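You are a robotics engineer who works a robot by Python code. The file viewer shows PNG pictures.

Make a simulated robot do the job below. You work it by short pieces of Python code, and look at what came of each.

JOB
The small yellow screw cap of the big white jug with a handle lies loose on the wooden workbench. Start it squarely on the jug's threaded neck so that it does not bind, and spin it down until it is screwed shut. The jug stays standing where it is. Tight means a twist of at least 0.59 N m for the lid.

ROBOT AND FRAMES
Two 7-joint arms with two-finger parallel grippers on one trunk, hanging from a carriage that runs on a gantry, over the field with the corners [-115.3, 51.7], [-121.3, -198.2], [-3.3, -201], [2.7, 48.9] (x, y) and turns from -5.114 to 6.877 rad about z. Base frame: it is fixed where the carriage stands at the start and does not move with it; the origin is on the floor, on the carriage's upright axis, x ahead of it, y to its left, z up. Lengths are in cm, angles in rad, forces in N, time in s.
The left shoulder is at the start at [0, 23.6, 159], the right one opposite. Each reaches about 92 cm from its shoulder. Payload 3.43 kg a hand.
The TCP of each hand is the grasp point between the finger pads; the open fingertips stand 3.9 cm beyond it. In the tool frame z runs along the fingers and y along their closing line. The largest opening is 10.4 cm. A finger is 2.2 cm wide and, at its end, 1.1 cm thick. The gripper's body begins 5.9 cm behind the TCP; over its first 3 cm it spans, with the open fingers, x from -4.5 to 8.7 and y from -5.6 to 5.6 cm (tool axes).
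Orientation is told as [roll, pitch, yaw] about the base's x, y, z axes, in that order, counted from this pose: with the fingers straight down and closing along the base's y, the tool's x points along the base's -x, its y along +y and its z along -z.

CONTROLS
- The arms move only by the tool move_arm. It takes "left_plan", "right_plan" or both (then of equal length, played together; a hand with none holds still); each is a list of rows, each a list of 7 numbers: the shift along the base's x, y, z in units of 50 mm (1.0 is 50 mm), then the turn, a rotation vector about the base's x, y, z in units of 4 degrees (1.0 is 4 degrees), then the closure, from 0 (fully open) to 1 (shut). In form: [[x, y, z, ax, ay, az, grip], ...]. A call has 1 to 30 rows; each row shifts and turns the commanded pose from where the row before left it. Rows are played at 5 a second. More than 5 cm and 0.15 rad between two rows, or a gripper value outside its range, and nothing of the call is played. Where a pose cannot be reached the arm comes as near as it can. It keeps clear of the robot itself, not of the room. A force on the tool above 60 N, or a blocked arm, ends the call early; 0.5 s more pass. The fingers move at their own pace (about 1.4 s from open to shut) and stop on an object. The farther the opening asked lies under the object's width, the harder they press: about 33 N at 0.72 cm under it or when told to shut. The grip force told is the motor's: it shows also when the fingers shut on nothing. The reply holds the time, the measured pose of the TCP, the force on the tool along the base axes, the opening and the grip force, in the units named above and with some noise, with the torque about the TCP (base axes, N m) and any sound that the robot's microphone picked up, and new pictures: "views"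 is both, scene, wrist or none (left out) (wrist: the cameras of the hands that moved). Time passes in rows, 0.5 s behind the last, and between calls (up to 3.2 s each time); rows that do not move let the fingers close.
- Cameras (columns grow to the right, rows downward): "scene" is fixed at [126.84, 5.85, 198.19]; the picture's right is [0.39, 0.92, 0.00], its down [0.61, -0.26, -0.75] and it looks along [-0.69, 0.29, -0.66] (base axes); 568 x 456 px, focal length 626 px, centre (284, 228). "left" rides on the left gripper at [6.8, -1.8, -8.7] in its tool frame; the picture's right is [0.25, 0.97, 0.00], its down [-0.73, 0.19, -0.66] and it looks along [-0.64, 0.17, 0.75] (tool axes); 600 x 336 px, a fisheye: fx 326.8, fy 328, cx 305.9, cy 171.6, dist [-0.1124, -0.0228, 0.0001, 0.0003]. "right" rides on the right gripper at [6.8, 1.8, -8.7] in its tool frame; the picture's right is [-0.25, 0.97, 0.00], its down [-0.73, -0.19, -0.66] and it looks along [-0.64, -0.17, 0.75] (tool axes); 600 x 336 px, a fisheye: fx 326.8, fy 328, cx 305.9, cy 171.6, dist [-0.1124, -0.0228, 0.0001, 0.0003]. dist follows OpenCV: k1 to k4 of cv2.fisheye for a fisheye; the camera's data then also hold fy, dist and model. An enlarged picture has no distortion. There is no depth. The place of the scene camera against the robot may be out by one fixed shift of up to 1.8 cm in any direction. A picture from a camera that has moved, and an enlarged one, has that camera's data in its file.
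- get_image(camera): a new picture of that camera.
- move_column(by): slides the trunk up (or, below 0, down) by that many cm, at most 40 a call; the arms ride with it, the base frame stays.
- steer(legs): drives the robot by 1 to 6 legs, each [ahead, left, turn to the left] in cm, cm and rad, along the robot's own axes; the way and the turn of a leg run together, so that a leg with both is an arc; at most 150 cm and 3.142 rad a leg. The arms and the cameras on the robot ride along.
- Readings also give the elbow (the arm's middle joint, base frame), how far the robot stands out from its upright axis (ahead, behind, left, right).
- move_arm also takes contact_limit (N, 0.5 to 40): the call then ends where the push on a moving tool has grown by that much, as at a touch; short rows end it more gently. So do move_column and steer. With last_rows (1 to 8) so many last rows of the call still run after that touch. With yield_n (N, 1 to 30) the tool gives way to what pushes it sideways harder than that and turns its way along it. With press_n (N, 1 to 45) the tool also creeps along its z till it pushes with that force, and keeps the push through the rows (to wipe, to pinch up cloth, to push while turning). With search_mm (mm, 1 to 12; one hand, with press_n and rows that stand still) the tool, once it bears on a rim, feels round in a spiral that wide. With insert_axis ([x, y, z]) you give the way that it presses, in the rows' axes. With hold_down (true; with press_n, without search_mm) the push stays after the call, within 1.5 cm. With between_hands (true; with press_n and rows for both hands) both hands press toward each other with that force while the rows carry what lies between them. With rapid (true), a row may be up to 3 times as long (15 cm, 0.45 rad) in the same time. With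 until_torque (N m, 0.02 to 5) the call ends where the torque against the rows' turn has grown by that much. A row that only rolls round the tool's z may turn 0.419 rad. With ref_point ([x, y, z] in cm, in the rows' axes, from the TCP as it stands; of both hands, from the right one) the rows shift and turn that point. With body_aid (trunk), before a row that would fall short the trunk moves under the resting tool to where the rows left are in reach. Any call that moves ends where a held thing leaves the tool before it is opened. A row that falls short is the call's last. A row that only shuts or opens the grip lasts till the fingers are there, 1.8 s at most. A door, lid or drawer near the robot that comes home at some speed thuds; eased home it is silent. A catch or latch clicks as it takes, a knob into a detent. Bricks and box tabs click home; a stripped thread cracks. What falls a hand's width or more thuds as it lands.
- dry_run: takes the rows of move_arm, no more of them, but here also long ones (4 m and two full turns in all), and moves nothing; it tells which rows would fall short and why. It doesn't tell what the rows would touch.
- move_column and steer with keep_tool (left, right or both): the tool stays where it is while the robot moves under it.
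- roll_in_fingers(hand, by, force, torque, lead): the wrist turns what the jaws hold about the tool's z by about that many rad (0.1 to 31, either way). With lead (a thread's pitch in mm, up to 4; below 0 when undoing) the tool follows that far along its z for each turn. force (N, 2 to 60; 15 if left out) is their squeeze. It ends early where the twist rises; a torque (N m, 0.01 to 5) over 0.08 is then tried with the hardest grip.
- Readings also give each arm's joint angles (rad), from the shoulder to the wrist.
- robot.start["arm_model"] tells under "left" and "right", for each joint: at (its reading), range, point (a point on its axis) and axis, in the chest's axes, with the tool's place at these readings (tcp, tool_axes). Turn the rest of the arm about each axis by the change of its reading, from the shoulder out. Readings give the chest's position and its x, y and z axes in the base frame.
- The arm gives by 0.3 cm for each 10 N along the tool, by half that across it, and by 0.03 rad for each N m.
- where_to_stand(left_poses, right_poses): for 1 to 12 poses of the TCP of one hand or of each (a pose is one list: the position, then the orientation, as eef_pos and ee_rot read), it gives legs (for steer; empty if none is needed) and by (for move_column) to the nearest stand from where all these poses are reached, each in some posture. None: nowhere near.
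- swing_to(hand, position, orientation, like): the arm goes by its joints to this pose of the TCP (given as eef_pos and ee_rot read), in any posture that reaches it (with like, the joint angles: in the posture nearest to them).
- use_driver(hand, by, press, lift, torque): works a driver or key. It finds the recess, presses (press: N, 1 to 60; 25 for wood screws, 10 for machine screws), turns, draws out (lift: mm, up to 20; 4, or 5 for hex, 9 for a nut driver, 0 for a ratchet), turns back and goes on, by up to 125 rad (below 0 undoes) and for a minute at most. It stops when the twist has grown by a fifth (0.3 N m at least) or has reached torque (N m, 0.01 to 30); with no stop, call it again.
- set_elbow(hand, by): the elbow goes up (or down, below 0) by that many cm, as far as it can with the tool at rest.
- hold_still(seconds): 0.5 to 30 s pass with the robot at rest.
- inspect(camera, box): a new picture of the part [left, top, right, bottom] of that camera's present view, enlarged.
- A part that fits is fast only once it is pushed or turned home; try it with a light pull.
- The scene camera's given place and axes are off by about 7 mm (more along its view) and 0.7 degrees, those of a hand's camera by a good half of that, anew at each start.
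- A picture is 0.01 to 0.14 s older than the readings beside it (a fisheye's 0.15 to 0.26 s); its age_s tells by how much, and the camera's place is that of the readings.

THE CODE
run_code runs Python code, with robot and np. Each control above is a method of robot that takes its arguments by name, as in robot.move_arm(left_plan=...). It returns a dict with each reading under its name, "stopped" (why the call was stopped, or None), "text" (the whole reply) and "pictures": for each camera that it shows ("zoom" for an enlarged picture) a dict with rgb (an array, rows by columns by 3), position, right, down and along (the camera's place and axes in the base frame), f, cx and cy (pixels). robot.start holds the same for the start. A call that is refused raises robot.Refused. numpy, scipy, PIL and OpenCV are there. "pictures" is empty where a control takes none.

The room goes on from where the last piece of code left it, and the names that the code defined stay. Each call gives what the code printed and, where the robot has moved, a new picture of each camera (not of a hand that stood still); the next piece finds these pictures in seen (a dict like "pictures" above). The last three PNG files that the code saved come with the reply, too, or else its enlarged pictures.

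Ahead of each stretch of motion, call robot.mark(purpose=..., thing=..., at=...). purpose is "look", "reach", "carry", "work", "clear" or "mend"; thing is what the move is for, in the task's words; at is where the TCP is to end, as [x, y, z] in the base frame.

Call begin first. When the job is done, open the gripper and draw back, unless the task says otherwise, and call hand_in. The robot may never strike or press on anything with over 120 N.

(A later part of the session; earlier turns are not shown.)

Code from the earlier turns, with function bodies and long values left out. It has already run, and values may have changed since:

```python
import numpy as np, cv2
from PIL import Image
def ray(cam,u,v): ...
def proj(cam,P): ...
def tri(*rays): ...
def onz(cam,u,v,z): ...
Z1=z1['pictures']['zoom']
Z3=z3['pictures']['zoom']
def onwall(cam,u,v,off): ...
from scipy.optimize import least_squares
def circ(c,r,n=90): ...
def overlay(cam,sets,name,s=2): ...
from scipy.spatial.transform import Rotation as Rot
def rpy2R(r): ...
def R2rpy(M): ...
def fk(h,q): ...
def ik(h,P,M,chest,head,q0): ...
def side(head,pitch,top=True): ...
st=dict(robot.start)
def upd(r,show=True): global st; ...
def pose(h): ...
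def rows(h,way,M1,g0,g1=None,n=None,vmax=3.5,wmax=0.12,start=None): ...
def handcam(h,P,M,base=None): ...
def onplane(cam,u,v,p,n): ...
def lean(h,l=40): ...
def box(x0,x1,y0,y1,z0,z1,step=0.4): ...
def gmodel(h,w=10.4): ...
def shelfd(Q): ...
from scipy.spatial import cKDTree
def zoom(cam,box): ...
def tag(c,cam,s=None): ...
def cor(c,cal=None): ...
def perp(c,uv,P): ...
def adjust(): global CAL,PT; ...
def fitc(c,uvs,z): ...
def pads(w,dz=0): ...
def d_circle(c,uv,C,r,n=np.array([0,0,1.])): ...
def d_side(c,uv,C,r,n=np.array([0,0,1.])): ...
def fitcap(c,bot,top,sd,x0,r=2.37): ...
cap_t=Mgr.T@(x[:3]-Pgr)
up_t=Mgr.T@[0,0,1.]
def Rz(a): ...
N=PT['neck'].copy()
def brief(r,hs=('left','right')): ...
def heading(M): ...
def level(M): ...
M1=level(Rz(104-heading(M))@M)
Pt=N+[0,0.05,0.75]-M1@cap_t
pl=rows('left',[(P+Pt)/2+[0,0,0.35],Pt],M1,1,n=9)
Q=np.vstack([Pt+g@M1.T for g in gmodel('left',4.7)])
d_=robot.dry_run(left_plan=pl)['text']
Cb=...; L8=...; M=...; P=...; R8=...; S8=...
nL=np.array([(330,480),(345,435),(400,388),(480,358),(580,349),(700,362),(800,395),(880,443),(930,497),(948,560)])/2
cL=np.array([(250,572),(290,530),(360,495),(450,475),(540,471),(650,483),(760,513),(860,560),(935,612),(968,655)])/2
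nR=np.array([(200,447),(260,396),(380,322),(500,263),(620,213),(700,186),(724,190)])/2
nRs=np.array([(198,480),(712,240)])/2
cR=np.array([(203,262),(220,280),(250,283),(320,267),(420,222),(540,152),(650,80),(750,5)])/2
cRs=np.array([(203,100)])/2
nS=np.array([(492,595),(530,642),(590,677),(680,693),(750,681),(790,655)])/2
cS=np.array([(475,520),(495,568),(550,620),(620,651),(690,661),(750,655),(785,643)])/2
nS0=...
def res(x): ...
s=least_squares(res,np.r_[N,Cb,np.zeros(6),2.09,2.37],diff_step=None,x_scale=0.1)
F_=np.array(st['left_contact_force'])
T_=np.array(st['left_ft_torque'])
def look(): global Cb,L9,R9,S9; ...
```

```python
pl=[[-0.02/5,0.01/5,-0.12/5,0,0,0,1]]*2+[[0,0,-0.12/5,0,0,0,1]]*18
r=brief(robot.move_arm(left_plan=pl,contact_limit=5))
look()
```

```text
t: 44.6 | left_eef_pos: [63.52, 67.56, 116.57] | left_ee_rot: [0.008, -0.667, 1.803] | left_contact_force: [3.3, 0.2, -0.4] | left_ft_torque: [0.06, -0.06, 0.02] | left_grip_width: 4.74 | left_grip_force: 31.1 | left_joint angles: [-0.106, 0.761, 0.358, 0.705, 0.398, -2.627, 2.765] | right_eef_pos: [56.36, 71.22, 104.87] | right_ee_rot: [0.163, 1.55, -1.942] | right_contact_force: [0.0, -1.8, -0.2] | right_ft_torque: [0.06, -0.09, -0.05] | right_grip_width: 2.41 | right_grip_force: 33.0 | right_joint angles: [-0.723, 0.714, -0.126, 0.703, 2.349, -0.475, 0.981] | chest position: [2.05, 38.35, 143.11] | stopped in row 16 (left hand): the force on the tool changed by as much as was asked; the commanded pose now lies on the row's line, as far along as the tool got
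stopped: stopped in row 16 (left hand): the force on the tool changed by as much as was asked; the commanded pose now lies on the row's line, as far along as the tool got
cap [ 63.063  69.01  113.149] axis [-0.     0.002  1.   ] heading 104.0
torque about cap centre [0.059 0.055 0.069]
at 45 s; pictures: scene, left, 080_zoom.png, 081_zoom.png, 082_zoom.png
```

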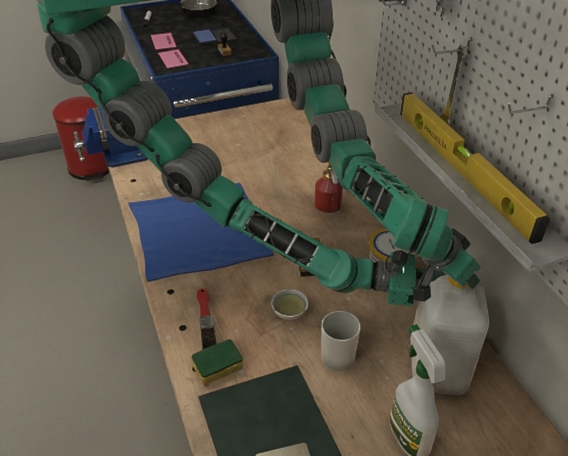

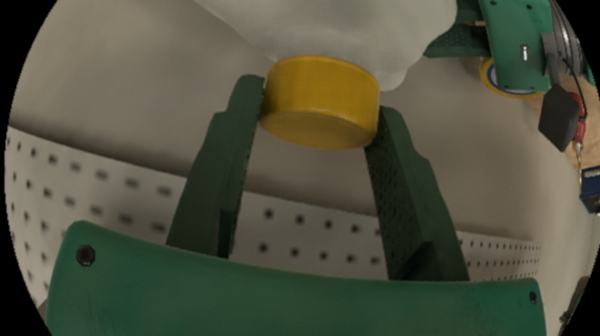

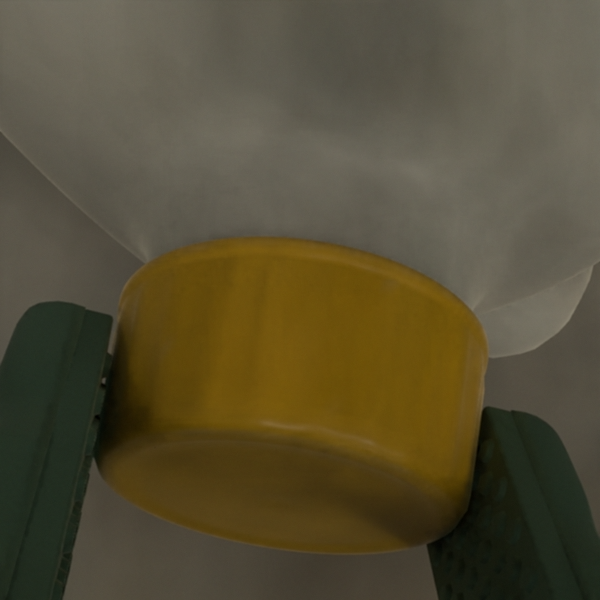

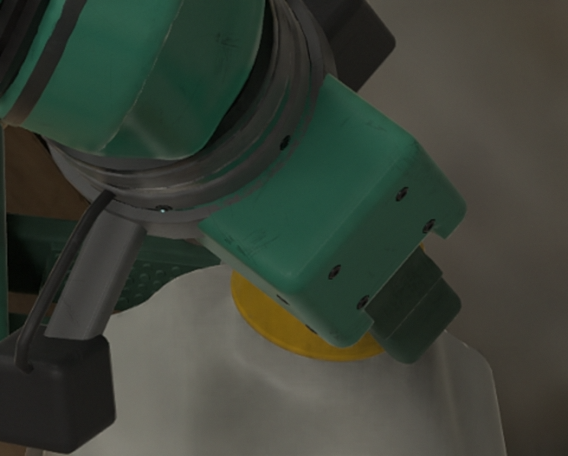

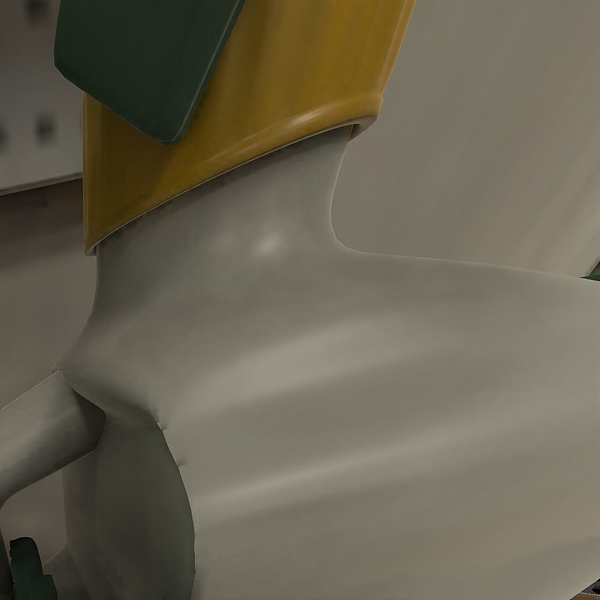

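```python
def shelfd(Q):
    dy=(69.95+(76.15-Q[:,0])*0.0236)-Q[:,1];dz=np.maximum(127.0-Q[:,2],Q[:,2]-129.2)
    return np.where((dy<0)&(dz<0),np.maximum(dy,dz),np.hypot(np.maximum(dy,0),np.maximum(dz,0))).min()
P,M=pose('left');Pr_,Mr_=pose('right');RP=np.vstack([Pr_+g@Mr_.T for g in gmodel('right',2.4)])
for h in (40,44,50):
    M1=Rz(h-heading(M))@M;Q=np.vstack([Cb-M1@cap_t+g@M1.T for g in gmodel('left',6)]);print(h,shelfd(Q),cKDTree(RP).query(Q)[0].min())
def turnrows(deg,step,g,g_end=None):
    n=int(np.ceil(abs(deg)/step))+1;w=np.ones(n);w[0]=w[-1]=0.5;w*=deg/w.sum()
    return [[0,0,0,0,0,float(a/4),g] for a in w]
pl=turnrows(-60,4,1);pl[0][0]=0.05/5
ref=list(map(float,M@cap_t))
try: d_=robot.dry_run(left_plan=pl,ref_point=ref)['text']
except Exception as e_: print(e_);d_=robot.dry_run(left_plan=pl)['text']
print(d_)
if 'every row' in d_:
    robot.mark(purpose='work',thing='the small yellow screw cap',at=list(map(float,Cb-Rz(-60)@M@cap_t)))
    r=brief(robot.move_arm(left_plan=pl,ref_point=ref,press_n=5,insert_axis=[0,0,-1],until_torque=0.5))
    look()
```

```text
40 1.464624460588143 3.979615109410468
44 1.9390016211481855 4.015874118649181
50 2.6189611485682325 4.412237193091509
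every row is in reach
t: 48.2 | left_eef_pos: [62.02, 68.04, 116.58] | left_ee_rot: [0.009, -0.671, 0.756] | left_contact_force: [5.4, 0.0, 4.5] | left_ft_torque: [0.04, 0.16, 0.01] | left_grip_width: 4.74 | left_grip_force: 31.6 | left_joint angles: [-0.059, 0.204, 0.464, 1.449, 0.175, -1.984, 1.326] | right_eef_pos: [56.36, 71.22, 104.87] | right_ee_rot: [0.218, 1.55, -1.883] | right_contact_force: [-2.5, -0.7, -0.2] | right_ft_torque: [-0.1, 0.06, 0.04] | right_grip_width: 2.41 | right_grip_force: 33.3 | right_joint angles: [-0.723, 0.712, -0.126, 0.703, 2.346, -0.475, 0.983] | chest position: [2.07, 38.37, 143.12]
stopped: None
cap [ 63.054  69.172 113.165] axis [-0.001 -0.002  1.   ] heading 44.1
torque about cap centre [-0.011  0.391  0.071]
at 48 s; pictures: scene, right, left, 086_zoom.png, 087_zoom.png, 088_zoom.png
```

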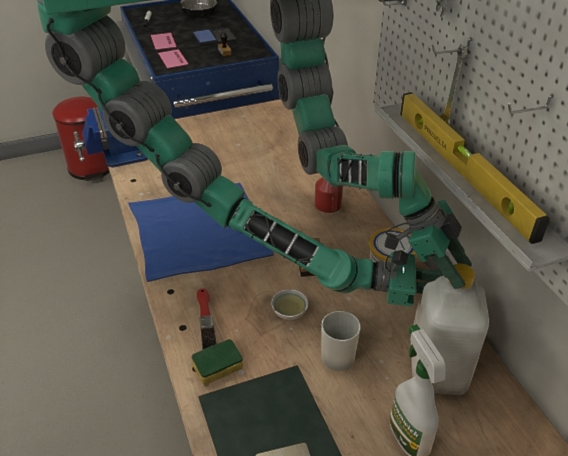

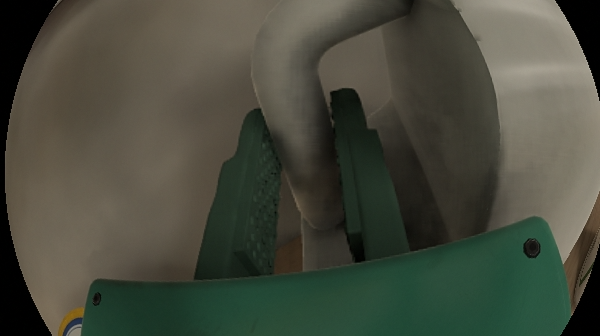

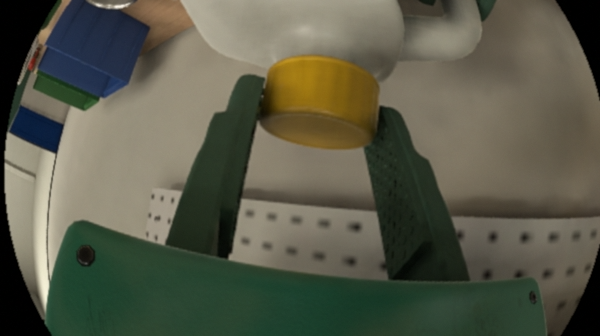

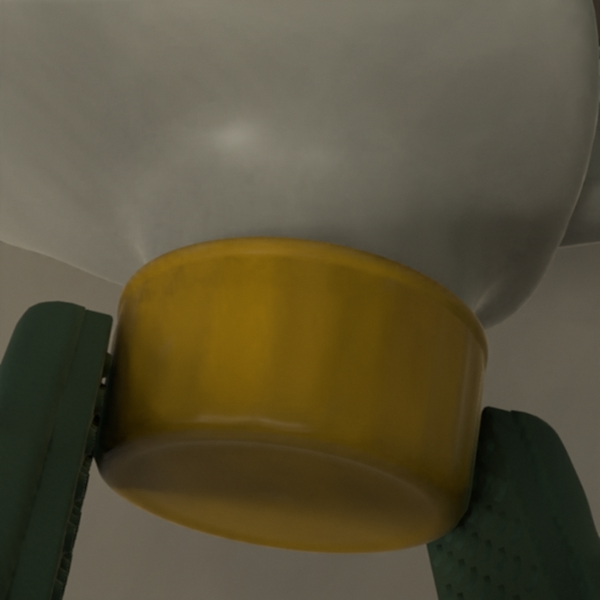

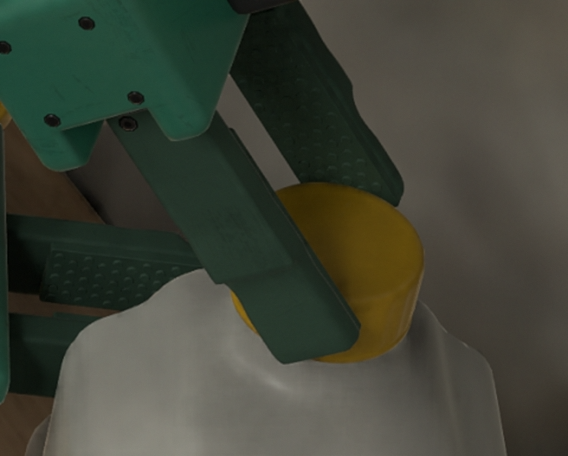

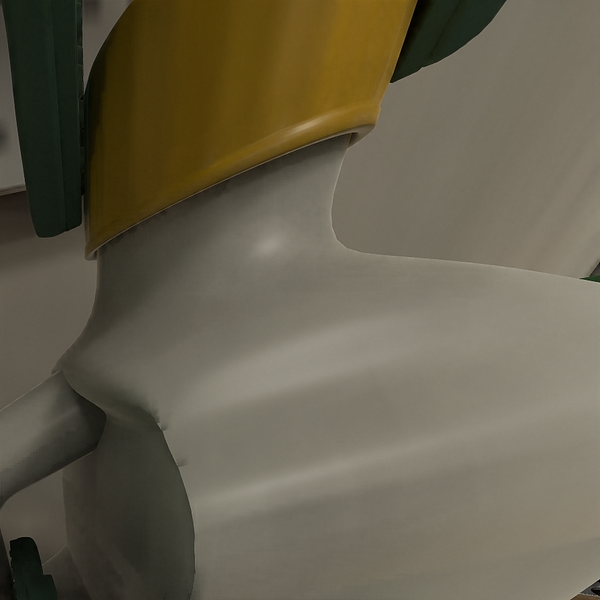

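```python
total=60.
def twist():
    P,M=pose('left');F_=np.array(st['left_contact_force']);T_=np.array(st['left_ft_torque']);return (T_-np.cross(M@cap_t/100,F_))[2]
def stat(nm):
    P,M=pose('left');print(nm,'t',st['t'],'h %.1f'%heading(M),'cap',P+M@cap_t,'F',st['left_contact_force'],'T',st['left_ft_torque'],'tw %.2f'%twist(),'w',st['left_grip_width'],st['left_grip_force'],'RF',st['right_contact_force'],'q',st['left_joint angles'][4:],[l for l in st['text'].split('\n') if 'sound' in l or 'stop' in l or 'short' in l or 'hear' in l])
def regrip(shift,to=105):
    P,M=pose('left');a=to-heading(M);ref=M@cap_t
    pl=turnrows(a,8,0.44)
    for row in pl: row[:3]=[float(s_/5/len(pl)) for s_ in shift]
    robot.mark(purpose='work',thing='the small yellow screw cap',at=list(map(float,P+ref-Rz(a)@ref)))
    r=upd(robot.move_arm(left_plan=[[0,0,0,0,0,0,0.44]]+pl+[[0,0,0,0,0,0,1]],ref_point=list(map(float,ref))),False);stat('regrip');return r
def stroke(step=4,to=44,tq=0.5,press=3):
    global total
    P,M=pose('left');h0=heading(M);a=to-h0;ref=M@cap_t
    robot.mark(purpose='work',thing='the small yellow screw cap',at=list(map(float,P+ref-Rz(a)@ref)))
    r=upd(robot.move_arm(left_plan=turnrows(a,step,1),ref_point=list(map(float,ref)),press_n=press,insert_axis=[0,0,-1],until_torque=tq),False)
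    total+=h0-heading(pose('left')[1]);stat('stroke %.0f'%total);return r
r=regrip([0.08,0,0.1])
if not r['stopped']: r=stroke()
look()
```

```text
regrip t 53.2 h 105.3 cap [ 62.895  69.139 112.749] F [-8.4, -1.7, 0.5] T [-0.04, 0.05, 0.13] tw -0.00 w 4.74 31.8 RF [3.9, 1.2, 0.5] q [0.382, -2.602, 2.78] []
stroke 122 t 57.0 h 43.5 cap [ 63.114  69.233 112.848] F [1.2, -0.2, 2.6] T [0.11, -0.01, 0.05] tw 0.07 w 4.74 32.1 RF [-0.6, 0.5, -0.3] q [0.164, -1.955, 1.314] []
cap [ 63.114  69.233 112.848] axis [-0.004 -0.002  1.   ] heading 43.5
torque about cap centre [0.088 0.058 0.066]
at 57 s; pictures: scene, left, 092_zoom.png, 093_zoom.png, 094_zoom.png
```

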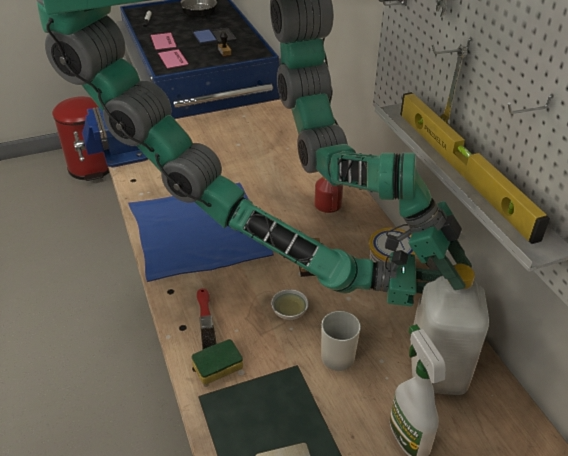

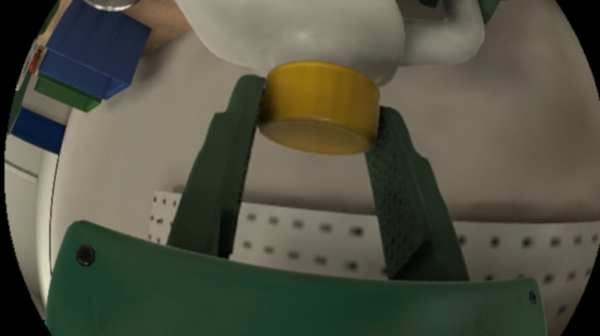

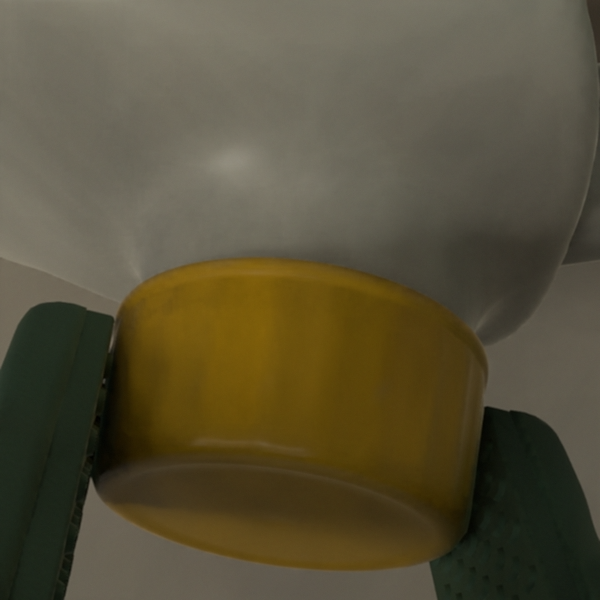

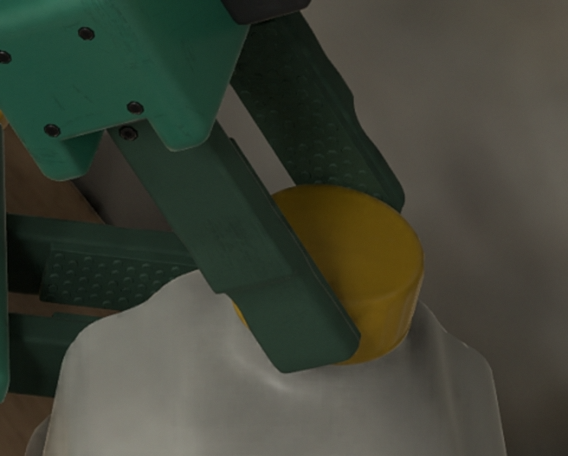

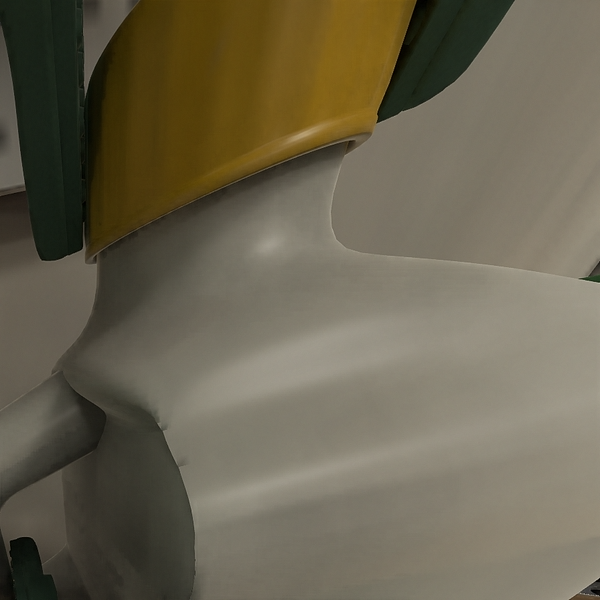

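```python
for sh in ([-0.07,-0.03,0.15],[0,0,0.12]):
    r=regrip(sh)
    if r['stopped']:break
    r=stroke()
    if r['stopped'] or twist()>0.2:break
look()
```

```text
regrip t 61.2 h 105.1 cap [ 62.981  69.194 112.646] F [-1.9, 1.1, 0.6] T [0.03, 0.01, 0.02] tw -0.00 w 4.74 31.6 RF [0.4, -1.4, -0.1] q [0.368, -2.578, 2.766] []
stroke 183 t 65.0 h 44.2 cap [ 63.22   69.197 112.622] F [6.0, 1.6, 3.2] T [0.35, 0.25, -0.04] tw 0.01 w 4.74 31.9 RF [-2.6, -1.3, 0.7] q [0.152, -1.941, 1.314] []
regrip t 69.5 h 104.5 cap [ 62.858  69.211 112.465] F [-8.4, -1.6, 1.8] T [-0.05, 0.04, 0.09] tw -0.04 w 4.74 32.0 RF [1.6, 0.9, -0.4] q [0.347, -2.55, 2.754] []
stroke 244 t 73.4 h 43.6 cap [ 63.305  69.215 112.416] F [5.0, 1.7, 3.0] T [-0.02, 0.05, 0.09] tw 0.13 w 4.74 31.5 RF [-1.8, 0.1, 0.7] q [0.147, -1.922, 1.319] []
cap [ 63.305  69.215 112.416] axis [-0.007  0.003  1.   ] heading 43.6
torque about cap centre [-0.111  0.252  0.128]
at 73 s; pictures: scene, left, 100_zoom.png, 101_zoom.png, 102_zoom.png
```

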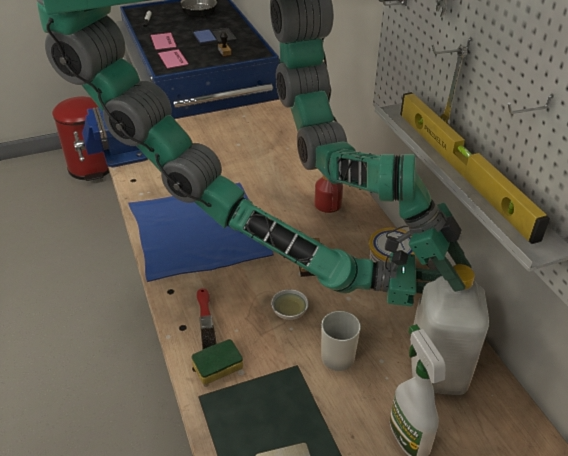

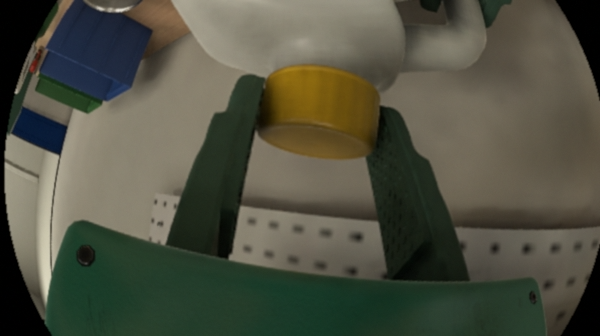

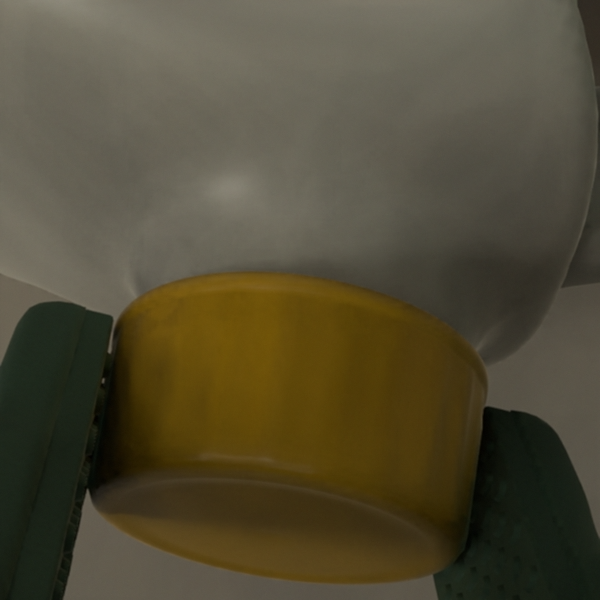

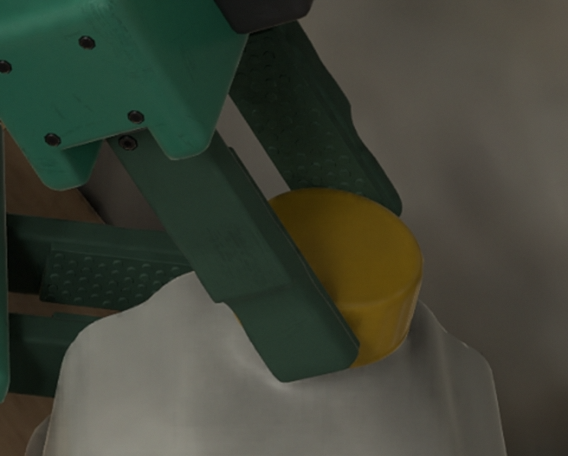

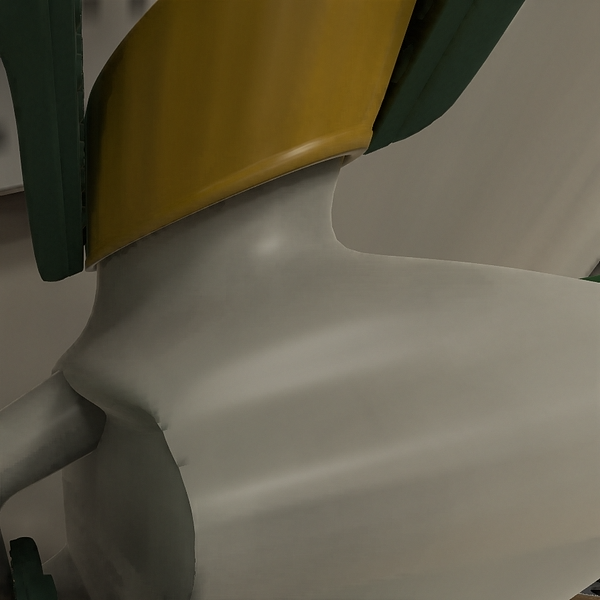

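```python
def stroke(step=3,to=44,tq=0.55,press=3,shift=(0.22,0.03,0)):
    global total
    P,M=pose('left');h0=heading(M);a=to-h0;ref=M@cap_t
    pl=turnrows(a,step,1)
    for row in pl: row[:3]=[float(s_/5/len(pl)) for s_ in shift]
    robot.mark(purpose='work',thing='the small yellow screw cap',at=list(map(float,P+ref-Rz(a)@ref)))
    r=upd(robot.move_arm(left_plan=pl,ref_point=list(map(float,ref)),press_n=press,insert_axis=[0,0,-1],until_torque=tq),False)
    total+=h0-heading(pose('left')[1]);stat('stroke %.0f'%total);return r
r=regrip([-0.16,-0.05,0.5])
if not r['stopped']: r=stroke()
look()
```

```text
regrip t 77.9 h 104.9 cap [ 62.99   69.035 112.813] F [6.7, 2.5, -1.1] T [-0.02, -0.12, -0.05] tw 0.06 w 4.74 32.6 RF [-3.0, 0.1, 0.5] q [0.349, -2.546, 2.766] []
stroke 255 t 80.1 h 93.5 cap [ 62.971  69.185 112.662] F [-0.1, -1.2, 0.4] T [-0.03, 0.06, -0.25] tw -0.25 w 4.74 32.8 RF [0.1, 0.4, 0.1] q [0.239, -2.442, 2.468] ['stopped in row 6 (left hand): the torque grew by the amount asked; the commanded pose is now the measured one']
cap [ 62.971  69.185 112.662] axis [-0.003 -0.     1.   ] heading 93.5
torque about cap centre [ 0.005  0.056 -0.254]
at 80 s; pictures: scene, left, 106_zoom.png, 107_zoom.png, 108_zoom.png
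```

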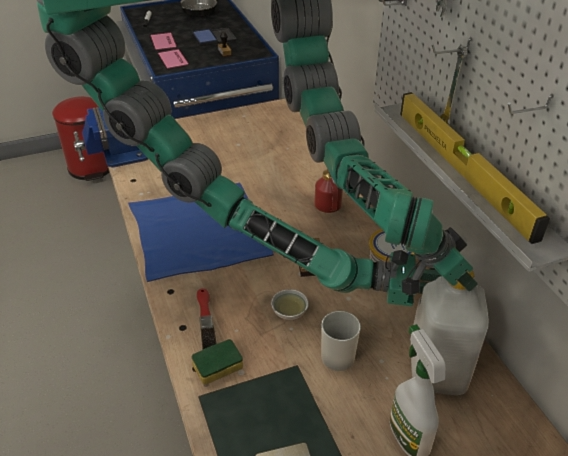

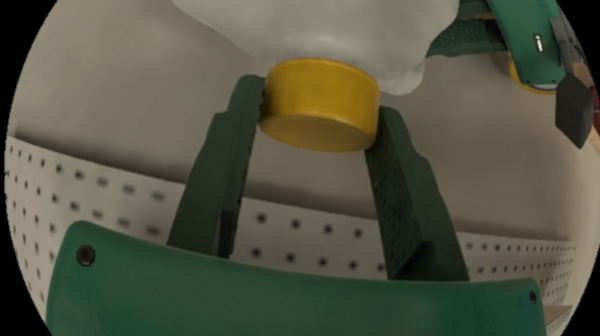

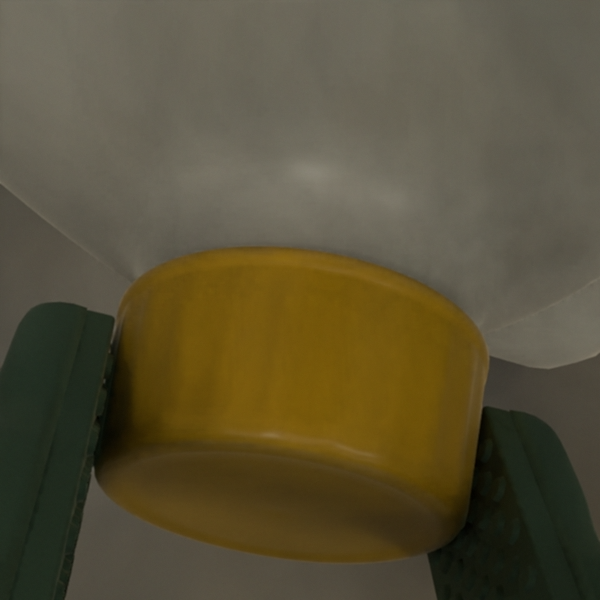

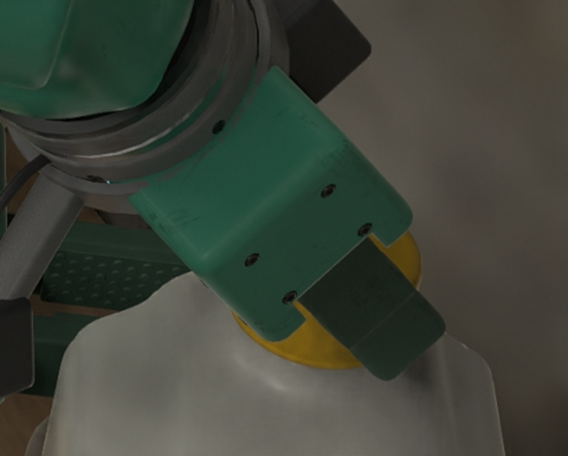

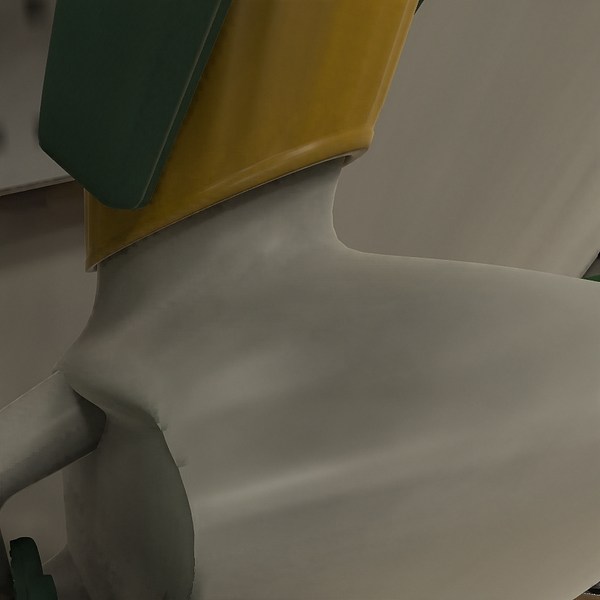

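```python
def snug(deg,tq):
    global total
    P,M=pose('left');h0=heading(M);ref=M@cap_t
    pl=turnrows(-deg,0.75,1)
    robot.mark(purpose='work',thing='the small yellow screw cap',at=list(map(float,P+ref-Rz(-deg)@ref)))
    r=upd(robot.move_arm(left_plan=pl,ref_point=list(map(float,ref)),until_torque=tq),False)
    total+=h0-heading(pose('left')[1]);stat('snug %.1f'%total);print('right T',st['right_ft_torque']);return r
r=snug(4,1.2)
```

```text
snug 257.9 t 82.2 h 90.5 cap [ 62.963  69.072 112.861] F [3.4, -0.7, 0.5] T [-0.04, 0.01, 0.65] tw 0.70 w 4.74 33.1 RF [-1.5, 0.6, 1.3] q [0.22, -2.417, 2.414] []
right T [0.1, -0.17, -0.21]
at 82 s; pictures: scene
```

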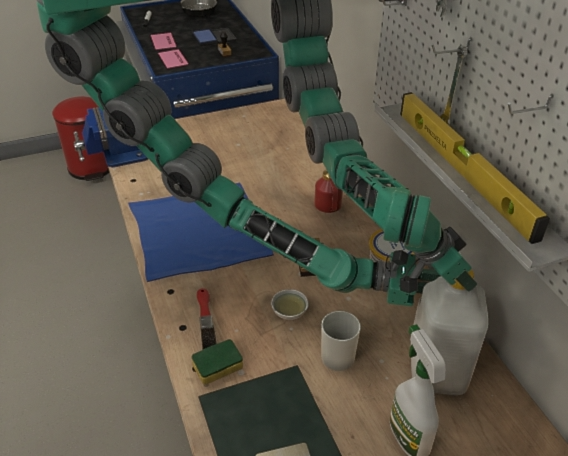

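```python
r=snug(2,0.45)
look()
```

```text
snug 259.9 t 83.2 h 88.5 cap [ 62.893  69.067 112.808] F [4.1, -1.9, -0.6] T [0.06, 0.04, 0.74] tw 0.80 w 4.74 32.3 RF [-0.9, 1.4, 0.3] q [0.204, -2.396, 2.363] []
right T [-0.21, 0.02, -0.19]
cap [ 62.893  69.067 112.808] axis [-0.01   0.002  1.   ] heading 88.5
torque about cap centre [0.134 0.181 0.802]
at 83 s; pictures: scene, 113_zoom.png, 114_zoom.png, 115_zoom.png
```

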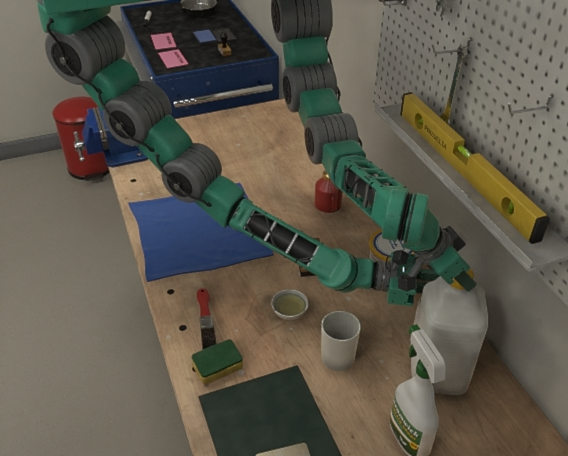

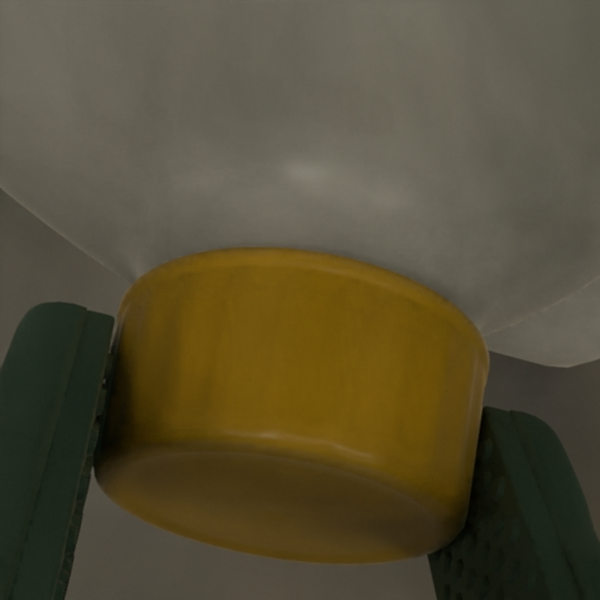

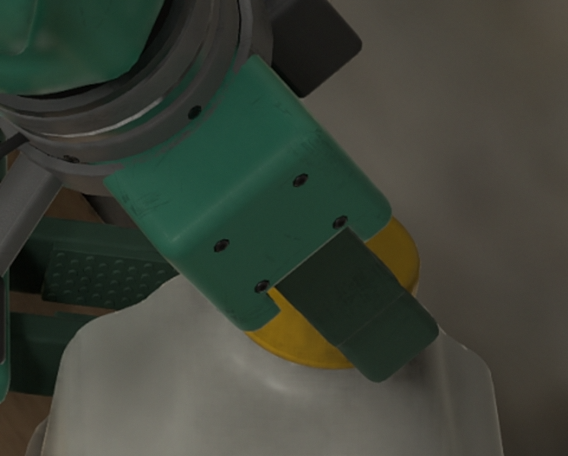

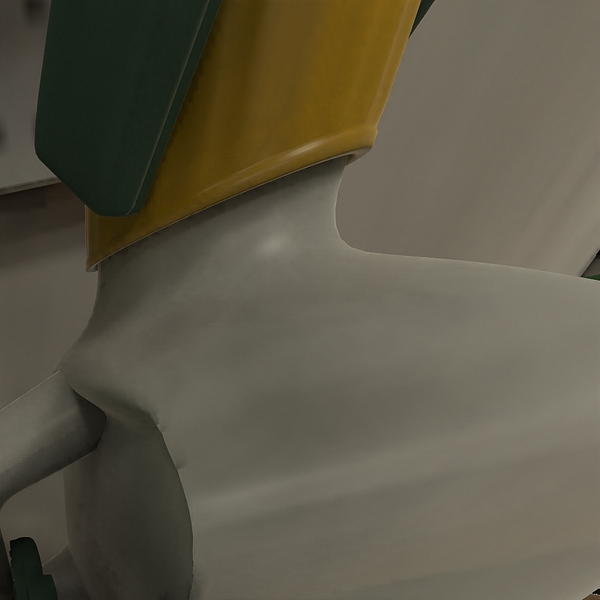

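```python
P,M=pose('left');Pr_,Mr_=pose('right')
PL=P+[-4,-14,9];PR=Pr_-18*Mr_[:,2]+[0,0,2]
pl=rows('left',[P+[-0.2,-4,3],PL],Rz(-22)@M,0.35,0,n=14)
pr=rows('right',[PR],Mr_,0.64,0.64,n=14)
for i,g in zip(range(9,14),(0.52,0.39,0.26,0.13,0)):pr[i][6]=g
d_=robot.dry_run(left_plan=pl,right_plan=pr)['text'];print(d_)
if 'every row' in d_:
    robot.mark(purpose='clear',thing='the small yellow screw cap',at=list(map(float,PL)))
    r=brief(robot.move_arm(left_plan=[[0,0,0,0,0,0,0.35]]))
    robot.mark(purpose='clear',thing='the big white jug with a handle',at=list(map(float,PR)))
    r=brief(robot.move_arm(left_plan=[[0,0,0,0,0,0,0.35]]+pl,right_plan=[[0,0,0,0,0,0,0.64]]+pr))
    Sf=zoom('scene',[400,250,520,410]);Sg=zoom('scene',[425,250,495,306])
    Cf=np.array([63.05,69.02,112.85]);overlay(cor(Sg),[circ(Cf,2.37),circ(Cf+[0,0,2.1],2.27)],'o1.png')
    Image.fromarray(np.hstack([Z1['rgb'],Sf['rgb']])).save('o2.png')
```

```text
every row is in reach
t: 84.1 | left_eef_pos: [62.88, 67.57, 116.21] | left_ee_rot: [0.006, -0.673, 1.522] | left_contact_force: [-0.8, 0.3, 0.5] | left_mean force: [1.43, -0.91, -0.65] | left_ft_torque: [-0.03, -0.01, 0.0] | left_grip_width: 6.72 | left_grip_force: 0.0 | left_joint angles: [-0.122, 0.496, 0.602, 0.789, 0.194, -2.386, 2.328] | right_eef_pos: [56.39, 71.25, 104.87] | right_ee_rot: [0.199, 1.547, -1.907] | right_contact_force: [-0.9, 1.2, -0.8] | right_mean force: [-0.26, 1.29, 0.19] | right_ft_torque: [0.0, -0.02, -0.2] | right_grip_width: 2.41 | right_grip_force: 32.8 | right_joint angles: [-0.724, 0.714, -0.126, 0.703, 2.351, -0.466, 0.974] | chest position: [2.01, 38.35, 143.01]
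stopped: None
t: 88.1 | left_eef_pos: [58.95, 53.52, 125.25] | left_ee_rot: [0.003, -0.674, 1.146] | left_contact_force: [-0.5, 0.8, 0.5] | left_ft_torque: [0.03, -0.01, 0.02] | left_grip_width: 10.34 | left_grip_force: 0.0 | left_joint angles: [-0.377, 0.321, 0.853, 0.962, 0.33, -2.615, 2.243] | right_eef_pos: [47.27, 55.7, 107.41] | right_ee_rot: [0.181, 1.545, -1.923] | right_contact_force: [-0.1, 0.6, -0.5] | right_ft_torque: [-0.02, -0.03, 0.01] | right_grip_width: 10.35 | right_grip_force: 0.0 | right_joint angles: [-0.586, -0.143, 0.267, 1.454, 1.635, -0.527, 1.766] | chest position: [2.01, 38.34, 143.01]
stopped: None
at 88 s; pictures: scene, right, left, o1.png, o2.png
```

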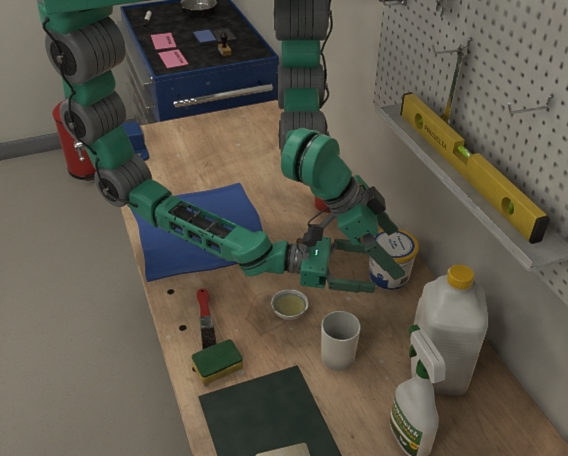

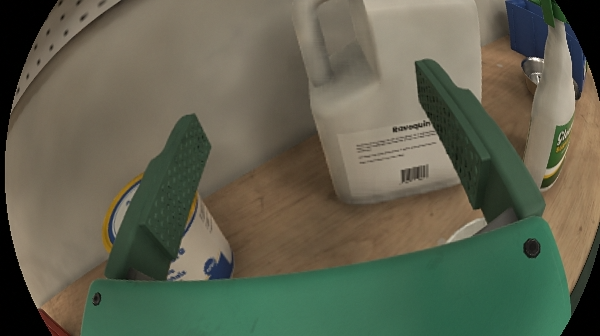

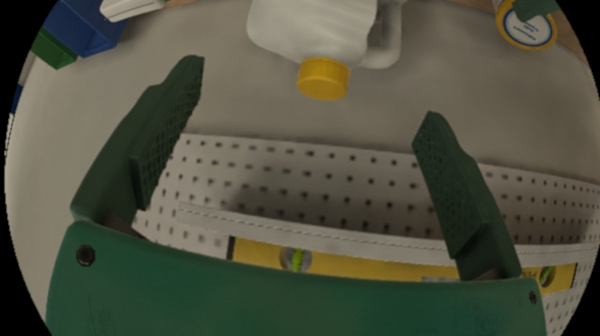

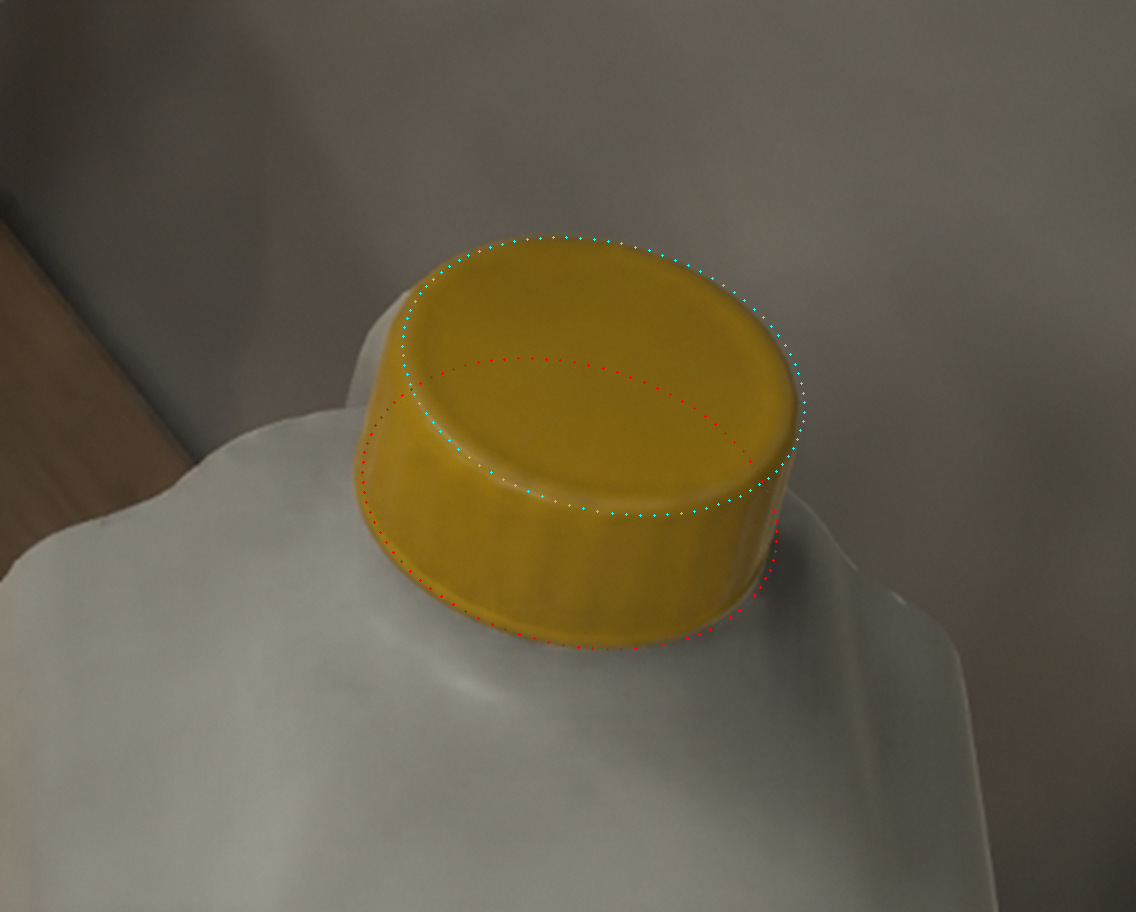

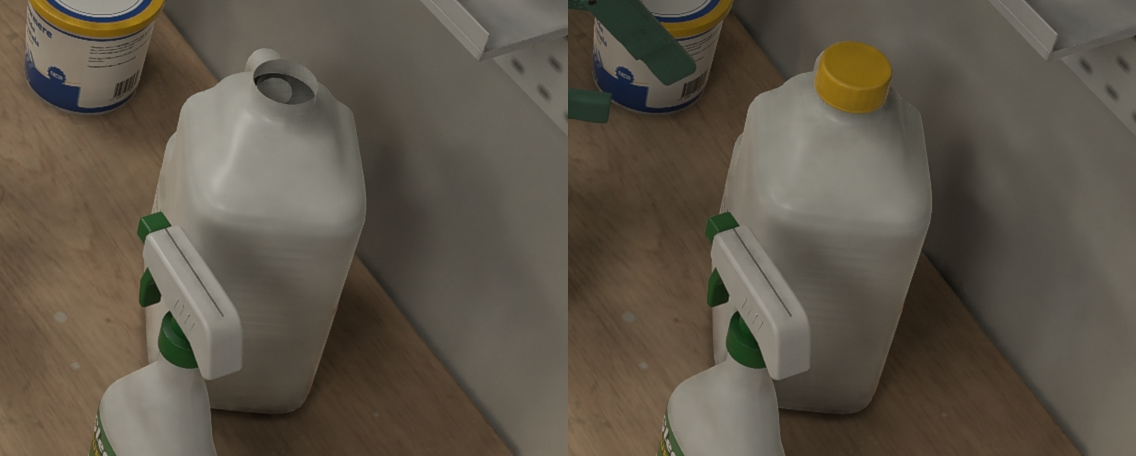

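Request:
hand_in()

```text
Handed in.
```

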